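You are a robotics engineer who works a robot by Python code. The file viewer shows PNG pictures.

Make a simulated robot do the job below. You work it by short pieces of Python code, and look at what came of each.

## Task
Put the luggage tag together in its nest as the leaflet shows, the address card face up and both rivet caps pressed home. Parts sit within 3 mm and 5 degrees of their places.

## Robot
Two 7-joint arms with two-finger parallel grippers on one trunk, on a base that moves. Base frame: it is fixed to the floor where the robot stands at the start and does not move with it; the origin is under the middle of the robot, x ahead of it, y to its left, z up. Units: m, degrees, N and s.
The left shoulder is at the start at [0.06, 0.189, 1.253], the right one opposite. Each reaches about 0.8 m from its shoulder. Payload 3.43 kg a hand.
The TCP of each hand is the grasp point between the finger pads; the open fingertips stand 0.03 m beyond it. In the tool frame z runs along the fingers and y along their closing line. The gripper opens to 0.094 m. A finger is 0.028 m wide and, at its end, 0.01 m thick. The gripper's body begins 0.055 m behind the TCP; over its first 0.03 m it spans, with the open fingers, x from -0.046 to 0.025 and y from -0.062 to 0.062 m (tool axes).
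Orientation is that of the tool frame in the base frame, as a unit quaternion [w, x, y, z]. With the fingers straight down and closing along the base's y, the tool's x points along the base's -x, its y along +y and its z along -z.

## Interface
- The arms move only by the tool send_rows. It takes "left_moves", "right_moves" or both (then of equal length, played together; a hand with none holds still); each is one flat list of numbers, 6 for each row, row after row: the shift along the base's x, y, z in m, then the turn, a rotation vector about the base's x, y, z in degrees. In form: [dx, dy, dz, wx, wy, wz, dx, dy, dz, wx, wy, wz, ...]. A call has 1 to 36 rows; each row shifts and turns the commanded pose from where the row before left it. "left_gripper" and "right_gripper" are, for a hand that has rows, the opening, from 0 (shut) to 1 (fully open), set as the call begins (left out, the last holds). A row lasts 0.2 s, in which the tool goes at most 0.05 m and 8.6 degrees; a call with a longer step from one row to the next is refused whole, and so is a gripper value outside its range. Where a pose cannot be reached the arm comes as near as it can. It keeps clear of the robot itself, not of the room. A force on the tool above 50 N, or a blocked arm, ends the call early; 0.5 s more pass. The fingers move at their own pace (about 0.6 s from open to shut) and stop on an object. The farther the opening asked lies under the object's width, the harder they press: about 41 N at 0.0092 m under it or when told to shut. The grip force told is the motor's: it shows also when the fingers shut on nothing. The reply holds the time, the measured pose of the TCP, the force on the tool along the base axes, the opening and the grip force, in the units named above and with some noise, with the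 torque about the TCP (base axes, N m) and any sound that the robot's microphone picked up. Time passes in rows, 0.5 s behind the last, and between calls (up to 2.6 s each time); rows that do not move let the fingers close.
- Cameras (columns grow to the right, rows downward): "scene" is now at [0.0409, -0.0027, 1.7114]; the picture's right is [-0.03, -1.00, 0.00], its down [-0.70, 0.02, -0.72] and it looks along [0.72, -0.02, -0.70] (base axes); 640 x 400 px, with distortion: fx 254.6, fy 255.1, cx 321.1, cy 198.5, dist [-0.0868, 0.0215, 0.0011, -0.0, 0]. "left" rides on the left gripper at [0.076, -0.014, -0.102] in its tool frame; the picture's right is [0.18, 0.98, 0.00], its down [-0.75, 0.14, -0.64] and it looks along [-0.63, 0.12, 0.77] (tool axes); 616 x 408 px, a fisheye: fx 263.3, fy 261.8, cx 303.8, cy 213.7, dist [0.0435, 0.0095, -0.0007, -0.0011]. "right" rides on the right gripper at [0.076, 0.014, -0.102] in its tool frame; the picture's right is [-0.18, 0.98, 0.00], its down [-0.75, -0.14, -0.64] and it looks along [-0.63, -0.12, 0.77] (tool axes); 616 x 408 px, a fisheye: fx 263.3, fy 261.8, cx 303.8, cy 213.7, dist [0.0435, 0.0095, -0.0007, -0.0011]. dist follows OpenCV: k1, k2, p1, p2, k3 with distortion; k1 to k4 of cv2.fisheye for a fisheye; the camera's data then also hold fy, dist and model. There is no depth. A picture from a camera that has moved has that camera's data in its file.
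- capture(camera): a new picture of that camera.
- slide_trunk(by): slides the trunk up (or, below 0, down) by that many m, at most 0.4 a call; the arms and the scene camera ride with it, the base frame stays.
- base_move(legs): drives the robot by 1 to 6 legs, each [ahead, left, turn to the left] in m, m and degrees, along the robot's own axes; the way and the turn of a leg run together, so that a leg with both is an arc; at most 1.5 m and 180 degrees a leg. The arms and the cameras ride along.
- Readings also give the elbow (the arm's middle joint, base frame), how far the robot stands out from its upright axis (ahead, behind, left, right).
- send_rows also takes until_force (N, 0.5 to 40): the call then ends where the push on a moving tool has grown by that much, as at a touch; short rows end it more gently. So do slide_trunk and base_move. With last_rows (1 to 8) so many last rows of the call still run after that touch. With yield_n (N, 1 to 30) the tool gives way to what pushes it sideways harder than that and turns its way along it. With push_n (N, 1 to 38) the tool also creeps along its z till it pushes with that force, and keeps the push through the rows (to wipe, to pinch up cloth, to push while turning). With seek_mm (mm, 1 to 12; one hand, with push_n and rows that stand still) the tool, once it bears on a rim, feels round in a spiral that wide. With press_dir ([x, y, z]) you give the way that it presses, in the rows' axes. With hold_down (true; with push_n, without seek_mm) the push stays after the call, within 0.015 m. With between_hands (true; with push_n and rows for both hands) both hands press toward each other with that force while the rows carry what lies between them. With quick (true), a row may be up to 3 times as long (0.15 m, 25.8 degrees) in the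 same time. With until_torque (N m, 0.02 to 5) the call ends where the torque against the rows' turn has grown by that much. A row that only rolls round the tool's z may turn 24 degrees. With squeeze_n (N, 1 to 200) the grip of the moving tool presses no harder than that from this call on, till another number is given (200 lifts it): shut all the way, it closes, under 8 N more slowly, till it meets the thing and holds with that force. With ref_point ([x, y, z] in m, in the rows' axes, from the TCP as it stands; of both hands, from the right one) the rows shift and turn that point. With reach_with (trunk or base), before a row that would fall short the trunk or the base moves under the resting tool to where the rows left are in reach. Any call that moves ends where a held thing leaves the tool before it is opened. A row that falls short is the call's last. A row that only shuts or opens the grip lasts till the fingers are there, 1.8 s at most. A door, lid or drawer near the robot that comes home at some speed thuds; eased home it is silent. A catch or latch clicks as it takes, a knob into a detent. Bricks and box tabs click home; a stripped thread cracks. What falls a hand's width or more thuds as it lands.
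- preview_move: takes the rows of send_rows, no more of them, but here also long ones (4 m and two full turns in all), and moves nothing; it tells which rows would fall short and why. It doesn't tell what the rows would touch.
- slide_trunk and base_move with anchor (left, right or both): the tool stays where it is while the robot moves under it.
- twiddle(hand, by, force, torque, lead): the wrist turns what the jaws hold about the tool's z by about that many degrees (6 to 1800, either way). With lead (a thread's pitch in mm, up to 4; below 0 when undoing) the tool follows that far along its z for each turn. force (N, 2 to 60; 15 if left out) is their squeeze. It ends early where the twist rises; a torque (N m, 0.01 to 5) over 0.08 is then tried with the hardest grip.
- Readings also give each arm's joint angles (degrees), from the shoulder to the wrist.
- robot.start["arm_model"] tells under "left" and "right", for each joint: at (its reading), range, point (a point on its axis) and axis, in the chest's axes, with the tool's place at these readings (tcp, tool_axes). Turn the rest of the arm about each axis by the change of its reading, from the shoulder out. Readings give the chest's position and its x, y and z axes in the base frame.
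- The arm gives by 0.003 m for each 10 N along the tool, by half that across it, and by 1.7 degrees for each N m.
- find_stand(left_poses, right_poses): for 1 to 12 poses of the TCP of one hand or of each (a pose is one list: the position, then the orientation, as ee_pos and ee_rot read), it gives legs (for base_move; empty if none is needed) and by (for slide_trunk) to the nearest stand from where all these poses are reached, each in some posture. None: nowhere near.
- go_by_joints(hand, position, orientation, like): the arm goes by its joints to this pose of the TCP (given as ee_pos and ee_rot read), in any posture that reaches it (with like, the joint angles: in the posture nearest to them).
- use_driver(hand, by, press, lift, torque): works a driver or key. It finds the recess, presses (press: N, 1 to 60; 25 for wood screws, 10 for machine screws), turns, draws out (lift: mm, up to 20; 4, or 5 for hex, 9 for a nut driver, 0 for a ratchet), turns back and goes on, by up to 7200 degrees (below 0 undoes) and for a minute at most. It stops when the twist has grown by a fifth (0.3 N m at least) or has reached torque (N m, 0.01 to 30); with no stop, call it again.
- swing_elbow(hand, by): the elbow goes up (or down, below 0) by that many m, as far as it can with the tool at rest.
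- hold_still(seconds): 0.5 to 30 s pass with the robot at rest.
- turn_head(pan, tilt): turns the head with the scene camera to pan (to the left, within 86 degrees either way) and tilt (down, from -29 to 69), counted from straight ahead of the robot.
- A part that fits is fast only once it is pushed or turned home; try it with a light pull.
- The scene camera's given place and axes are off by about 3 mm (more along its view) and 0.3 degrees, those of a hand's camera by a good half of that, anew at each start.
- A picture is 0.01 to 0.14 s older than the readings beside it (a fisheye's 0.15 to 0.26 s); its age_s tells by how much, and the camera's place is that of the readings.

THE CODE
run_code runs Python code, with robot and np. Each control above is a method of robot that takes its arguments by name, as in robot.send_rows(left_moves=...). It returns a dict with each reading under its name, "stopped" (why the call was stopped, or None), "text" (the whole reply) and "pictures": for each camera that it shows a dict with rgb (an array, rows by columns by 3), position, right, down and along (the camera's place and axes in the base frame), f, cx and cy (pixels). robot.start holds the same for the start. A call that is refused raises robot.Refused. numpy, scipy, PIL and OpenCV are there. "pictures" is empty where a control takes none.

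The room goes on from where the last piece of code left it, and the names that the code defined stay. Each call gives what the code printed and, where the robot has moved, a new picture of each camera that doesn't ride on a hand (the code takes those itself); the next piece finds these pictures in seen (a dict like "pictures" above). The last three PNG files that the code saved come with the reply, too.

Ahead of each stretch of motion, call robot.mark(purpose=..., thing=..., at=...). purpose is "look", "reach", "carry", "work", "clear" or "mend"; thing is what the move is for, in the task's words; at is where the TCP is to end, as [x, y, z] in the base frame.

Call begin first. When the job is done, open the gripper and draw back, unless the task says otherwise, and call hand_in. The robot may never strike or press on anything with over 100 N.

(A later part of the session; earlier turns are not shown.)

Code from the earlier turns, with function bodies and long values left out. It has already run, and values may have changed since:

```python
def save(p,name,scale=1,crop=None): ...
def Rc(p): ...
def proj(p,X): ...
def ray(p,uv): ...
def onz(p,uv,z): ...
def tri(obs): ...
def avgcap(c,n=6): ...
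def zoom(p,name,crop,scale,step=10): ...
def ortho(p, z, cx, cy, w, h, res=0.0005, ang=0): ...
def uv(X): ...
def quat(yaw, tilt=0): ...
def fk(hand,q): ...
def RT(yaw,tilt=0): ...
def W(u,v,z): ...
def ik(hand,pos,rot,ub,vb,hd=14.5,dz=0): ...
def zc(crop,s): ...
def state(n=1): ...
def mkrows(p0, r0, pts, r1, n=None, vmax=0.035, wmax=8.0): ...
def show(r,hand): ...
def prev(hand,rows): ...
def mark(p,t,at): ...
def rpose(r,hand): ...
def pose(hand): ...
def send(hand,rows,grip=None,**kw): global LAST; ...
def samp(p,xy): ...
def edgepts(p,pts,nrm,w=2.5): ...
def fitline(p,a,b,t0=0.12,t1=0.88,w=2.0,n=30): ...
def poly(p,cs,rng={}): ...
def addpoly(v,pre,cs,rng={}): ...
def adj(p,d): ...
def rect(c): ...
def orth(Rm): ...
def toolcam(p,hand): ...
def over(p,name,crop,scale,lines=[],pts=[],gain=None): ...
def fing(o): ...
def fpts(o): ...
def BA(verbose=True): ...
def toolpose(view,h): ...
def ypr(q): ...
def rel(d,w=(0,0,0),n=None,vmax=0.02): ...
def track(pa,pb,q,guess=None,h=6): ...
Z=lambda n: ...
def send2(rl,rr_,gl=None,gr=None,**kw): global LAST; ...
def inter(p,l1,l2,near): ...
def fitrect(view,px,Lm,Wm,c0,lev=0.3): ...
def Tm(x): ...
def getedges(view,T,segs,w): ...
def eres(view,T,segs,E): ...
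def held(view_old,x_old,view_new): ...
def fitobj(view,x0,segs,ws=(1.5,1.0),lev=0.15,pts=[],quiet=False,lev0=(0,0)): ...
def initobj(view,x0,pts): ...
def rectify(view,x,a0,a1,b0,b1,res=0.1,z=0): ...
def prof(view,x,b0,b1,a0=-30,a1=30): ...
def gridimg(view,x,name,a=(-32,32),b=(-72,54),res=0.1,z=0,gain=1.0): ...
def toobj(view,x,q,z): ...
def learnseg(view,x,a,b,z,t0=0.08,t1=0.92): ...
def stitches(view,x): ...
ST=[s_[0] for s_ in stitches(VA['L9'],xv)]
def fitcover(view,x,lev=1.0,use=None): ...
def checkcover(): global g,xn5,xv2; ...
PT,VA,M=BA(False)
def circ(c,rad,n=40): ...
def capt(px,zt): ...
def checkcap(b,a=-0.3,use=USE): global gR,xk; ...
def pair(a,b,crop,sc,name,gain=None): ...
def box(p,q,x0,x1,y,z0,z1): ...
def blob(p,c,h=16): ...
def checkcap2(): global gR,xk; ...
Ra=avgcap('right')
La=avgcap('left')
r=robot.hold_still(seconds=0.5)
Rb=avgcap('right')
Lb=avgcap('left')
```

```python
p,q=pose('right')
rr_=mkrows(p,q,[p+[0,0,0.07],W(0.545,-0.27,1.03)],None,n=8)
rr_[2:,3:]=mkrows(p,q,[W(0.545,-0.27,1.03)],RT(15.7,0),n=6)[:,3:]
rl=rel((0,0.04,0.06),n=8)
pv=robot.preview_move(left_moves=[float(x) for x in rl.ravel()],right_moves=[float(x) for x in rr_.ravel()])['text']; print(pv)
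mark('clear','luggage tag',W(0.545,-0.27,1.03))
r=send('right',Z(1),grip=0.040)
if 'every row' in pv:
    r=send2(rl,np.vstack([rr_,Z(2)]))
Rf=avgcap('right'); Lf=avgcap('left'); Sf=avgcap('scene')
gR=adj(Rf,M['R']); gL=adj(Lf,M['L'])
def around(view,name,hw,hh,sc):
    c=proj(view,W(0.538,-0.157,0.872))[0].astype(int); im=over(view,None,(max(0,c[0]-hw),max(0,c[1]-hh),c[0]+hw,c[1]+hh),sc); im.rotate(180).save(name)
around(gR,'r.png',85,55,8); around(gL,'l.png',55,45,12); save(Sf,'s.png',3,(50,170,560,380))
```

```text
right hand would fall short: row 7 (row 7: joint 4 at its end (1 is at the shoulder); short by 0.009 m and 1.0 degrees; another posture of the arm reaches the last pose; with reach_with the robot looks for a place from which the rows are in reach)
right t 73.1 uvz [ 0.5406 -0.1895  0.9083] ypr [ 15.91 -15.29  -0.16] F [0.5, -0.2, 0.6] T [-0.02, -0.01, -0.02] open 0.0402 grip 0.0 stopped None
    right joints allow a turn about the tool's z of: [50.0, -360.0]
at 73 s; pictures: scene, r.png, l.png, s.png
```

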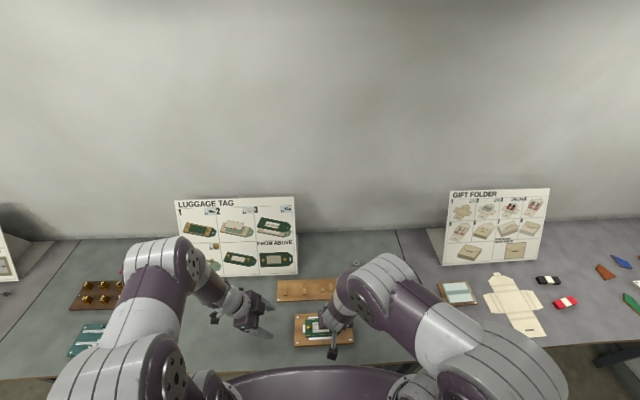

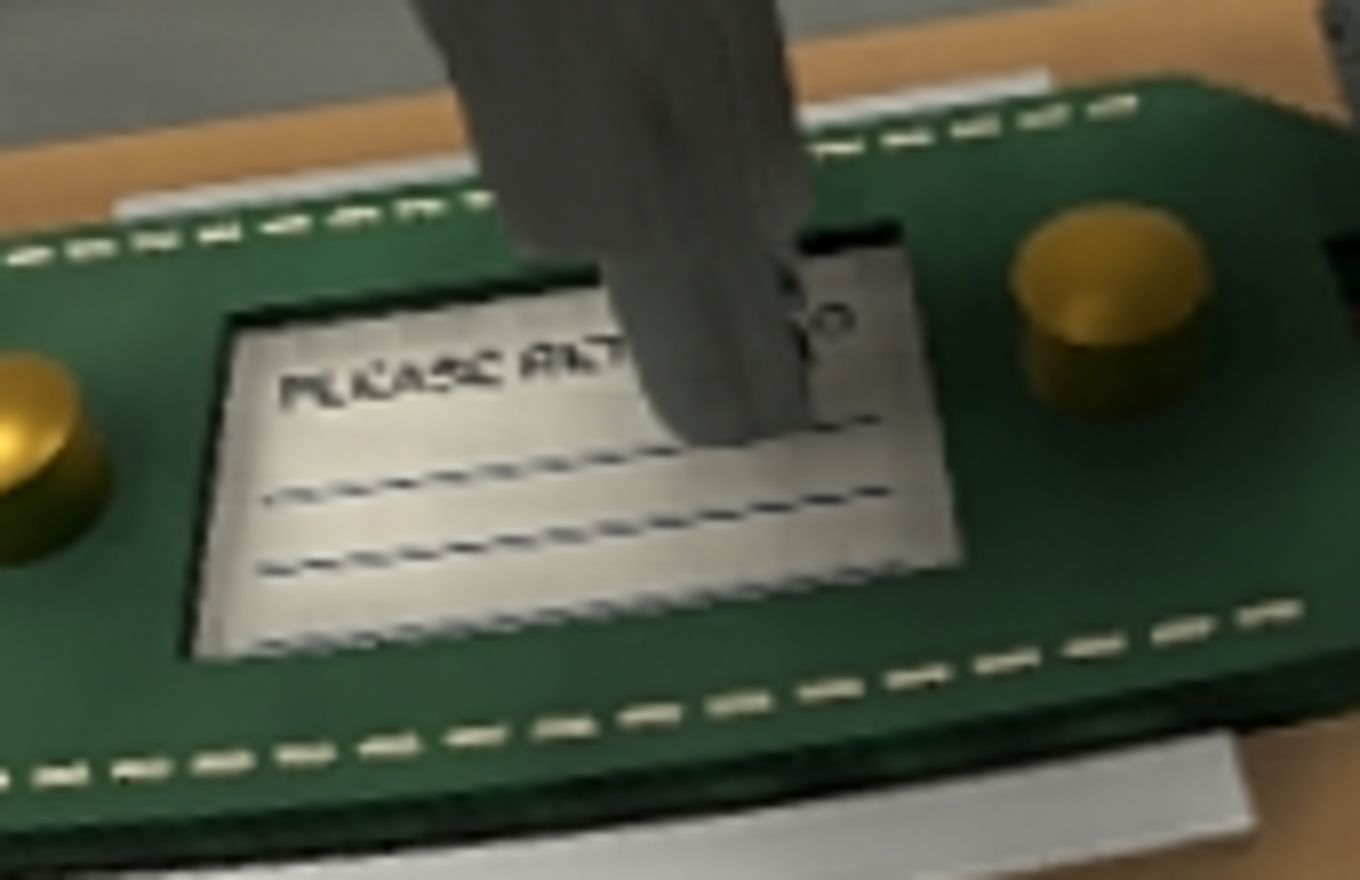

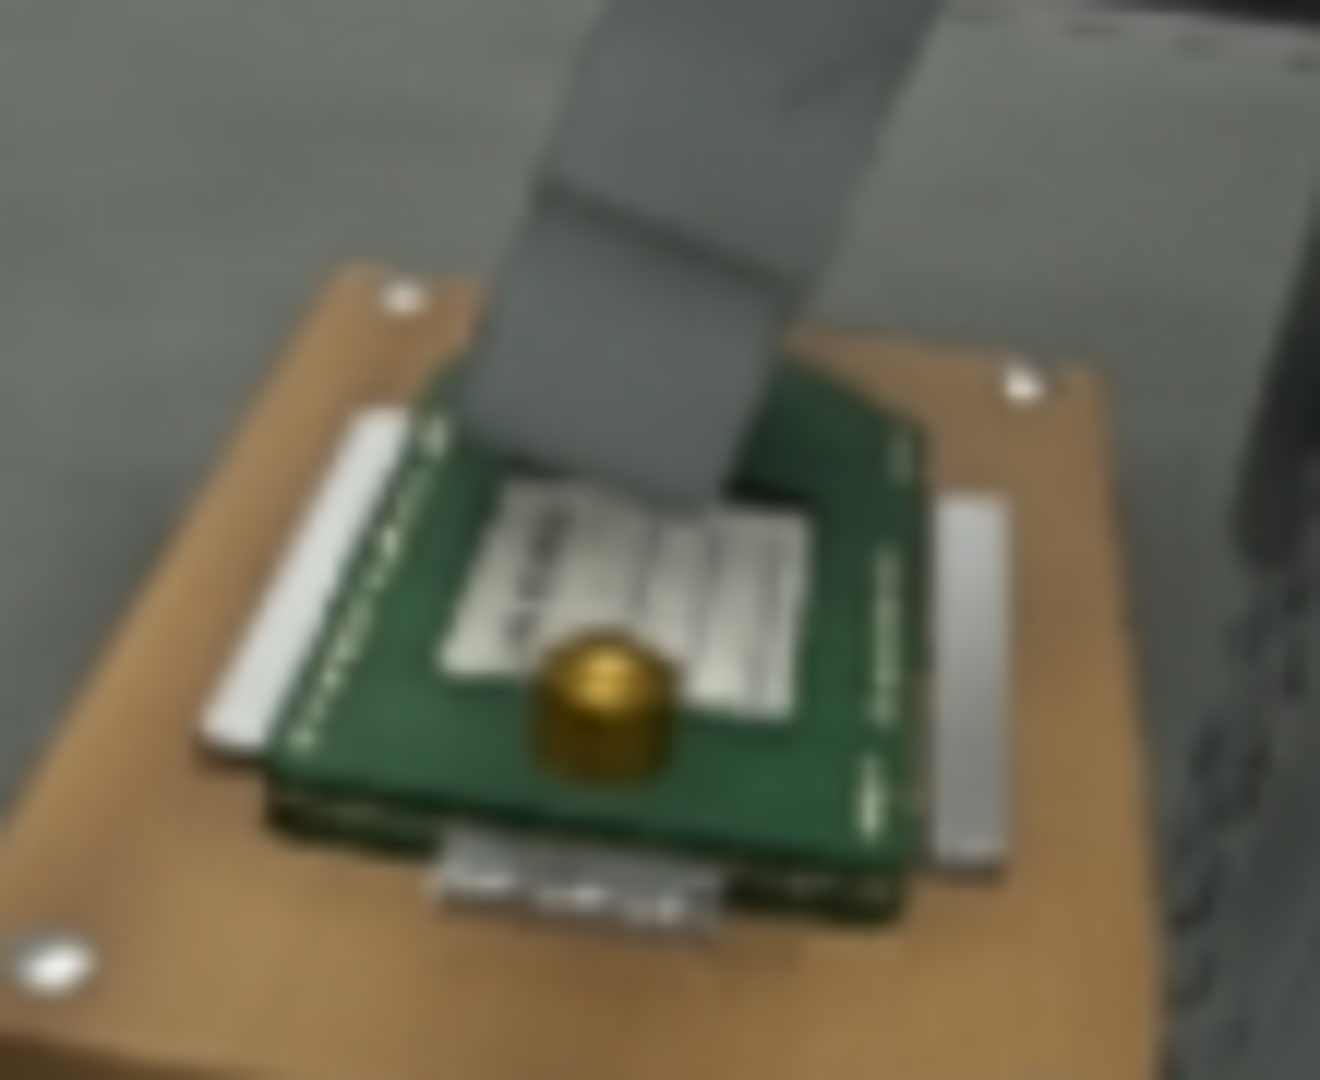

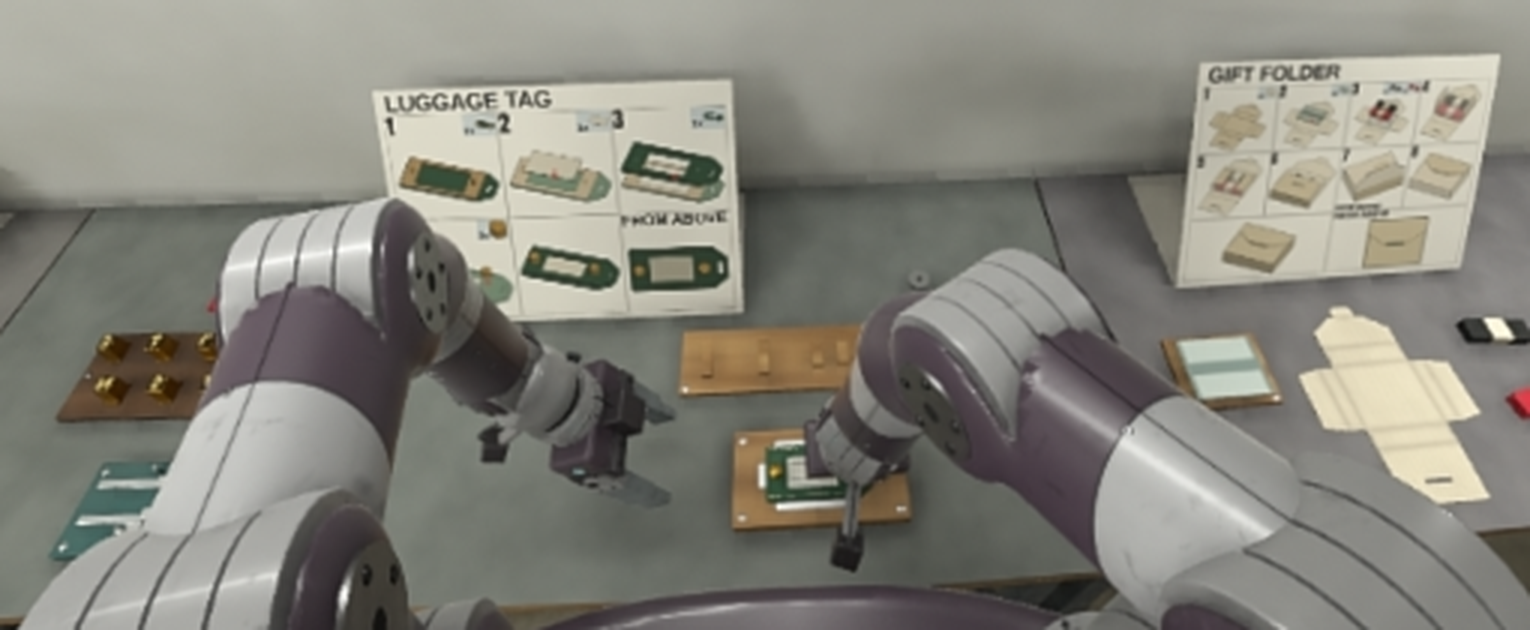

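```python
p,q=pose('right'); ok=None
for tg,tl in [((0.55,-0.27,1.02),None),((0.57,-0.27,1.02),None),((0.57,-0.27,1.02),5),((0.54,-0.19,1.02),None),((0.58,-0.25,1.01),None)]:
    rr_=mkrows(p,q,[p+[0,0,0.07],W(*tg)],None,n=8)
    if tl is not None: rr_[2:,3:]=mkrows(p,q,[W(*tg)],RT(15.7,tl),n=6)[:,3:]
    pv=robot.preview_move(left_moves=[float(x) for x in rl.ravel()],right_moves=[float(x) for x in rr_.ravel()])['text']; print(tg,tl,pv)
    if 'every row' in pv: ok=tg; break
if ok:
    mark('clear','luggage tag',W(*ok))
    r=send2(rl,np.vstack([rr_,Z(2)]))
Rf=avgcap('right'); Lf=avgcap('left'); Sf=avgcap('scene')
gR=adj(Rf,M['R']); gL=adj(Lf,M['L'])
around(gR,'r.png',85,55,8); around(gL,'l.png',55,45,12); save(Sf,'s.png',3,(50,170,560,380))
```

```text
(0.55, -0.27, 1.02) None every row is in reach
left t 75.9 uvz [0.537  0.0542 1.007 ] ypr [-74.36 -28.11   0.11] F [-0.5, -0.6, -0.8] T [0.02, 0.06, -0.01] open 0.0724 grip 0.0 stopped None
    left joints allow a turn about the tool's z of: [30.0, -350.0]
    right joints allow a turn about the tool's z of: [130.0, -340.0]
right t 75.9 uvz [ 0.5492 -0.2702  1.0195] ypr [ 15.91 -15.29  -0.16] F [-0.7, 0.6, -0.2] T [-0.04, 0.01, 0.0] open 0.0402 grip 0.0 stopped None
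    left joints allow a turn about the tool's z of: [30.0, -350.0]
    right joints allow a turn about the tool's z of: [130.0, -340.0]
at 76 s; pictures: scene, r.png, l.png, s.png
```

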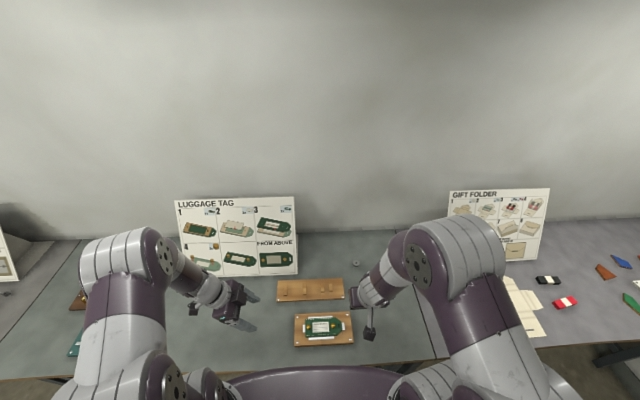

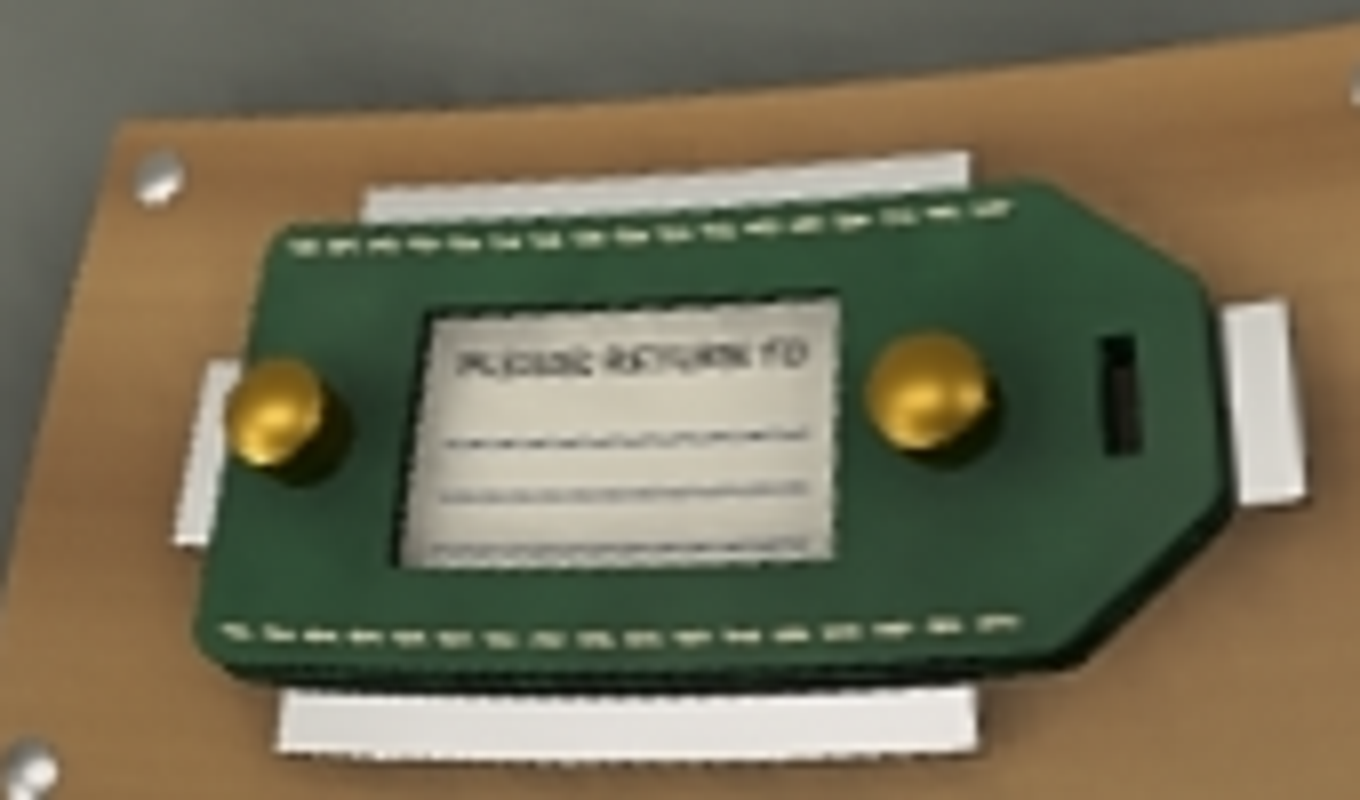

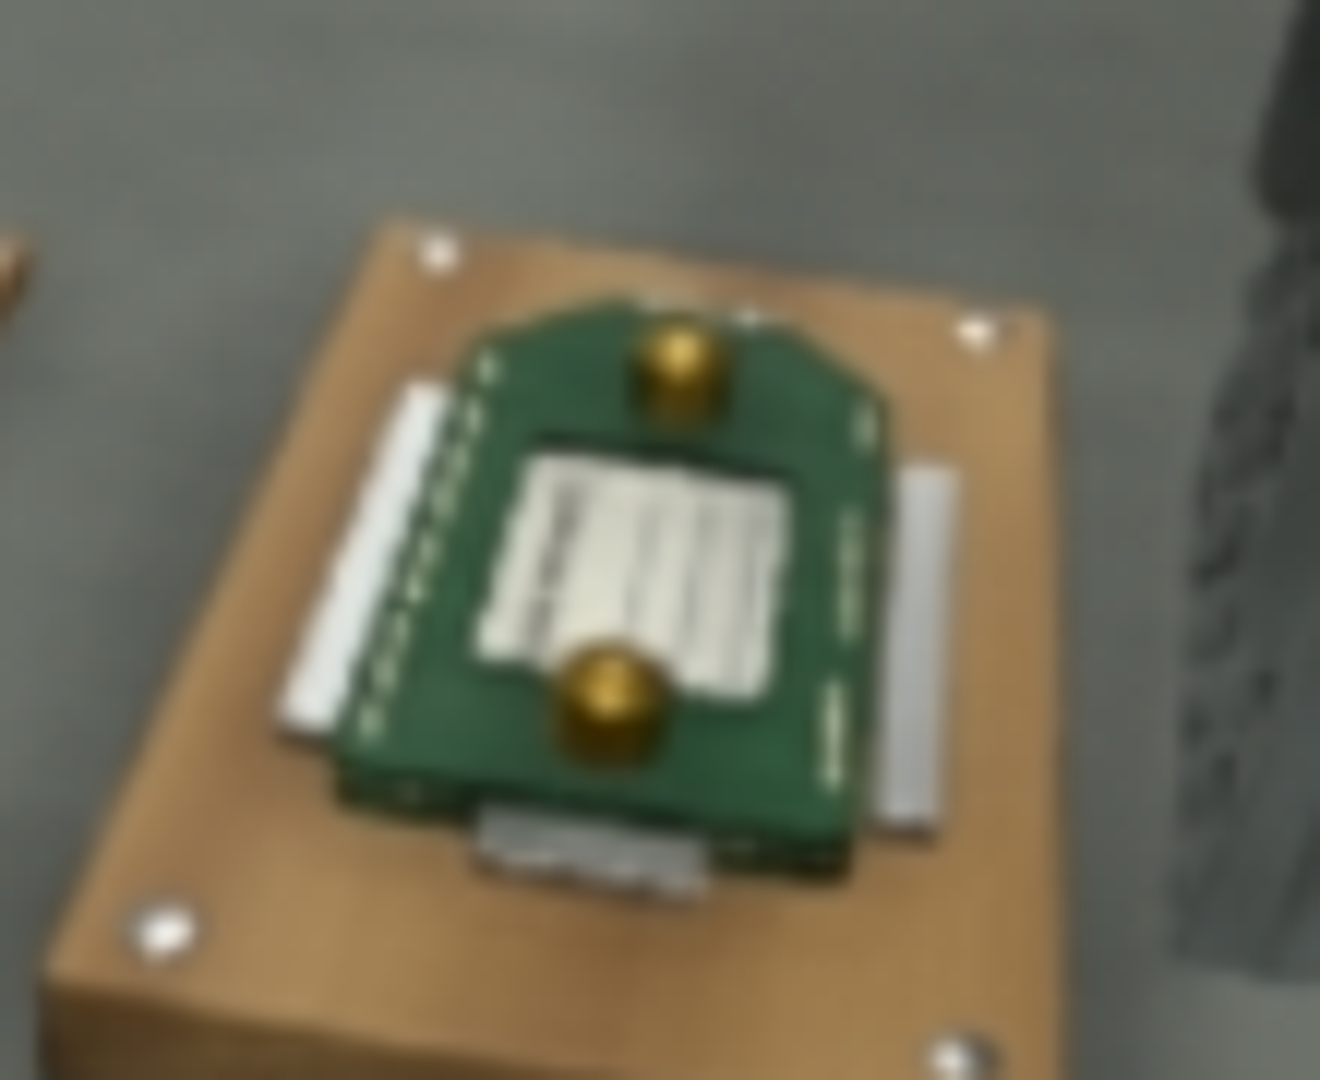

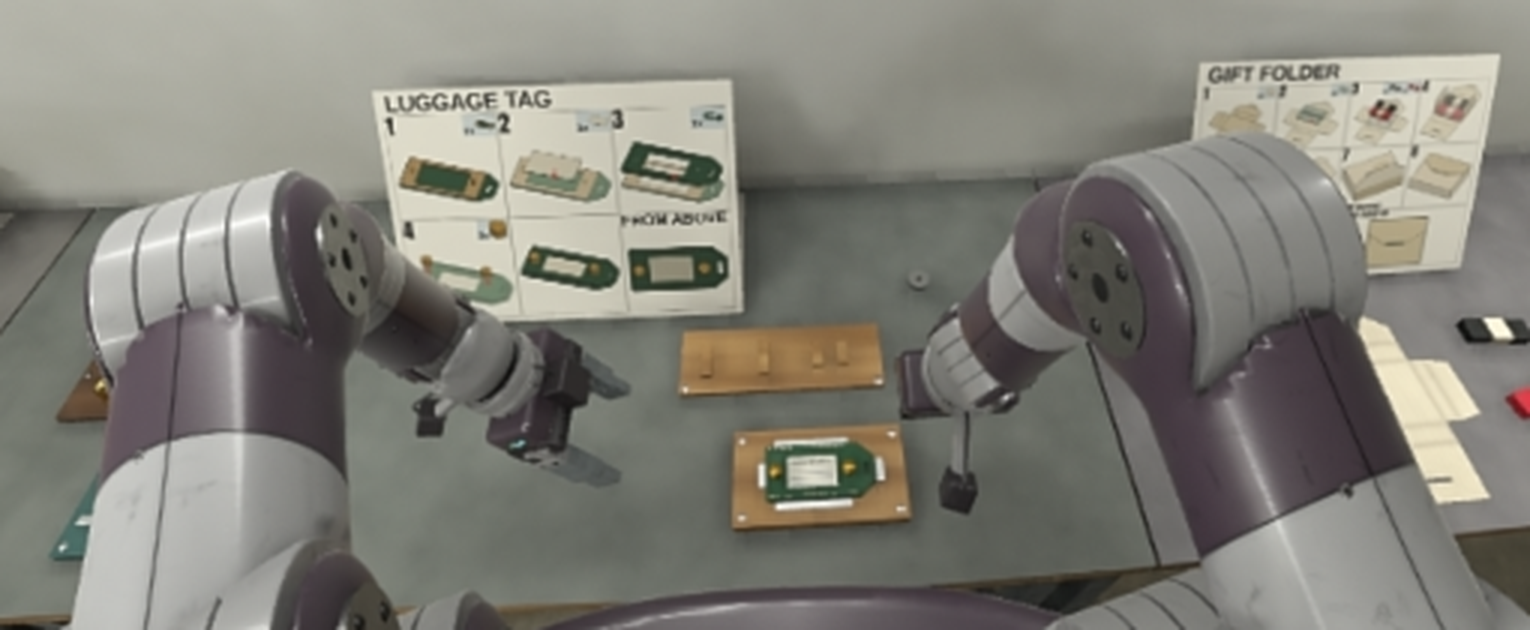

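```python
c=proj(gR,W(0.538,-0.157,0.872))[0].astype(int); kr=lambda x,y:(c[0]+85-x/8-.5,c[1]+55-y/8-.5)
c2=proj(gL,W(0.538,-0.157,0.872))[0].astype(int); kL=lambda x,y:(c2[0]+55-x/12-.5,c2[1]+45-y/12-.5)
xi=initobj(gR,[538.5,-150,873.5,15.6,0,0],[(ST[17],kr(237,631)),(ST[33],kr(999,622)),(ST[0],kr(303,247)),(ST[16],kr(993,208))])
xk=fitcover(gR,xi,lev=2.0)
print('caps in cover frame',toobj(gR,xk,kr(279,413),7.5),toobj(gR,xk,kr(930,390),7.5))
print('nest wall outer corners in cover frame')
for q in [(275,752),(981,751),(366,186),(971,151),(173,545),(211,361),(1308,499),(1287,299)]: print(np.round(toobj(gR,xk,kr(*q),-5.4),1))
print('card line ends',[np.round(toobj(gR,xk,kr(*q),-3.4),1) for q in [(445,444),(811,434)]])
```

```text
cover [ 537.58 -150.31  874.67   15.35    0.42   -0.18] rms px 0.15
caps in cover frame [-0.6545 37.8183  7.5   ] [ -0.3675 -39.3191   7.5   ]
nest wall outer corners in cover frame
[-36.4  39.8  -5.4]
[-36.3 -40.4  -5.4]
[35.9 40.3 -5.4]
[ 35.4 -40.   -5.4]
[-12.5  57.7  -5.4]
[11.5 57.6 -5.4]
[-12.3 -76.1  -5.4]
[ 11.5 -76.2  -5.4]
card line ends [array([ 0.1, 22.2, -3.4]), array([ -0.1, -22.4,  -3.4])]
at 76 s; pictures: none, as the robot has not moved
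```

Request:
hand_in()

```text
Handed in.
```

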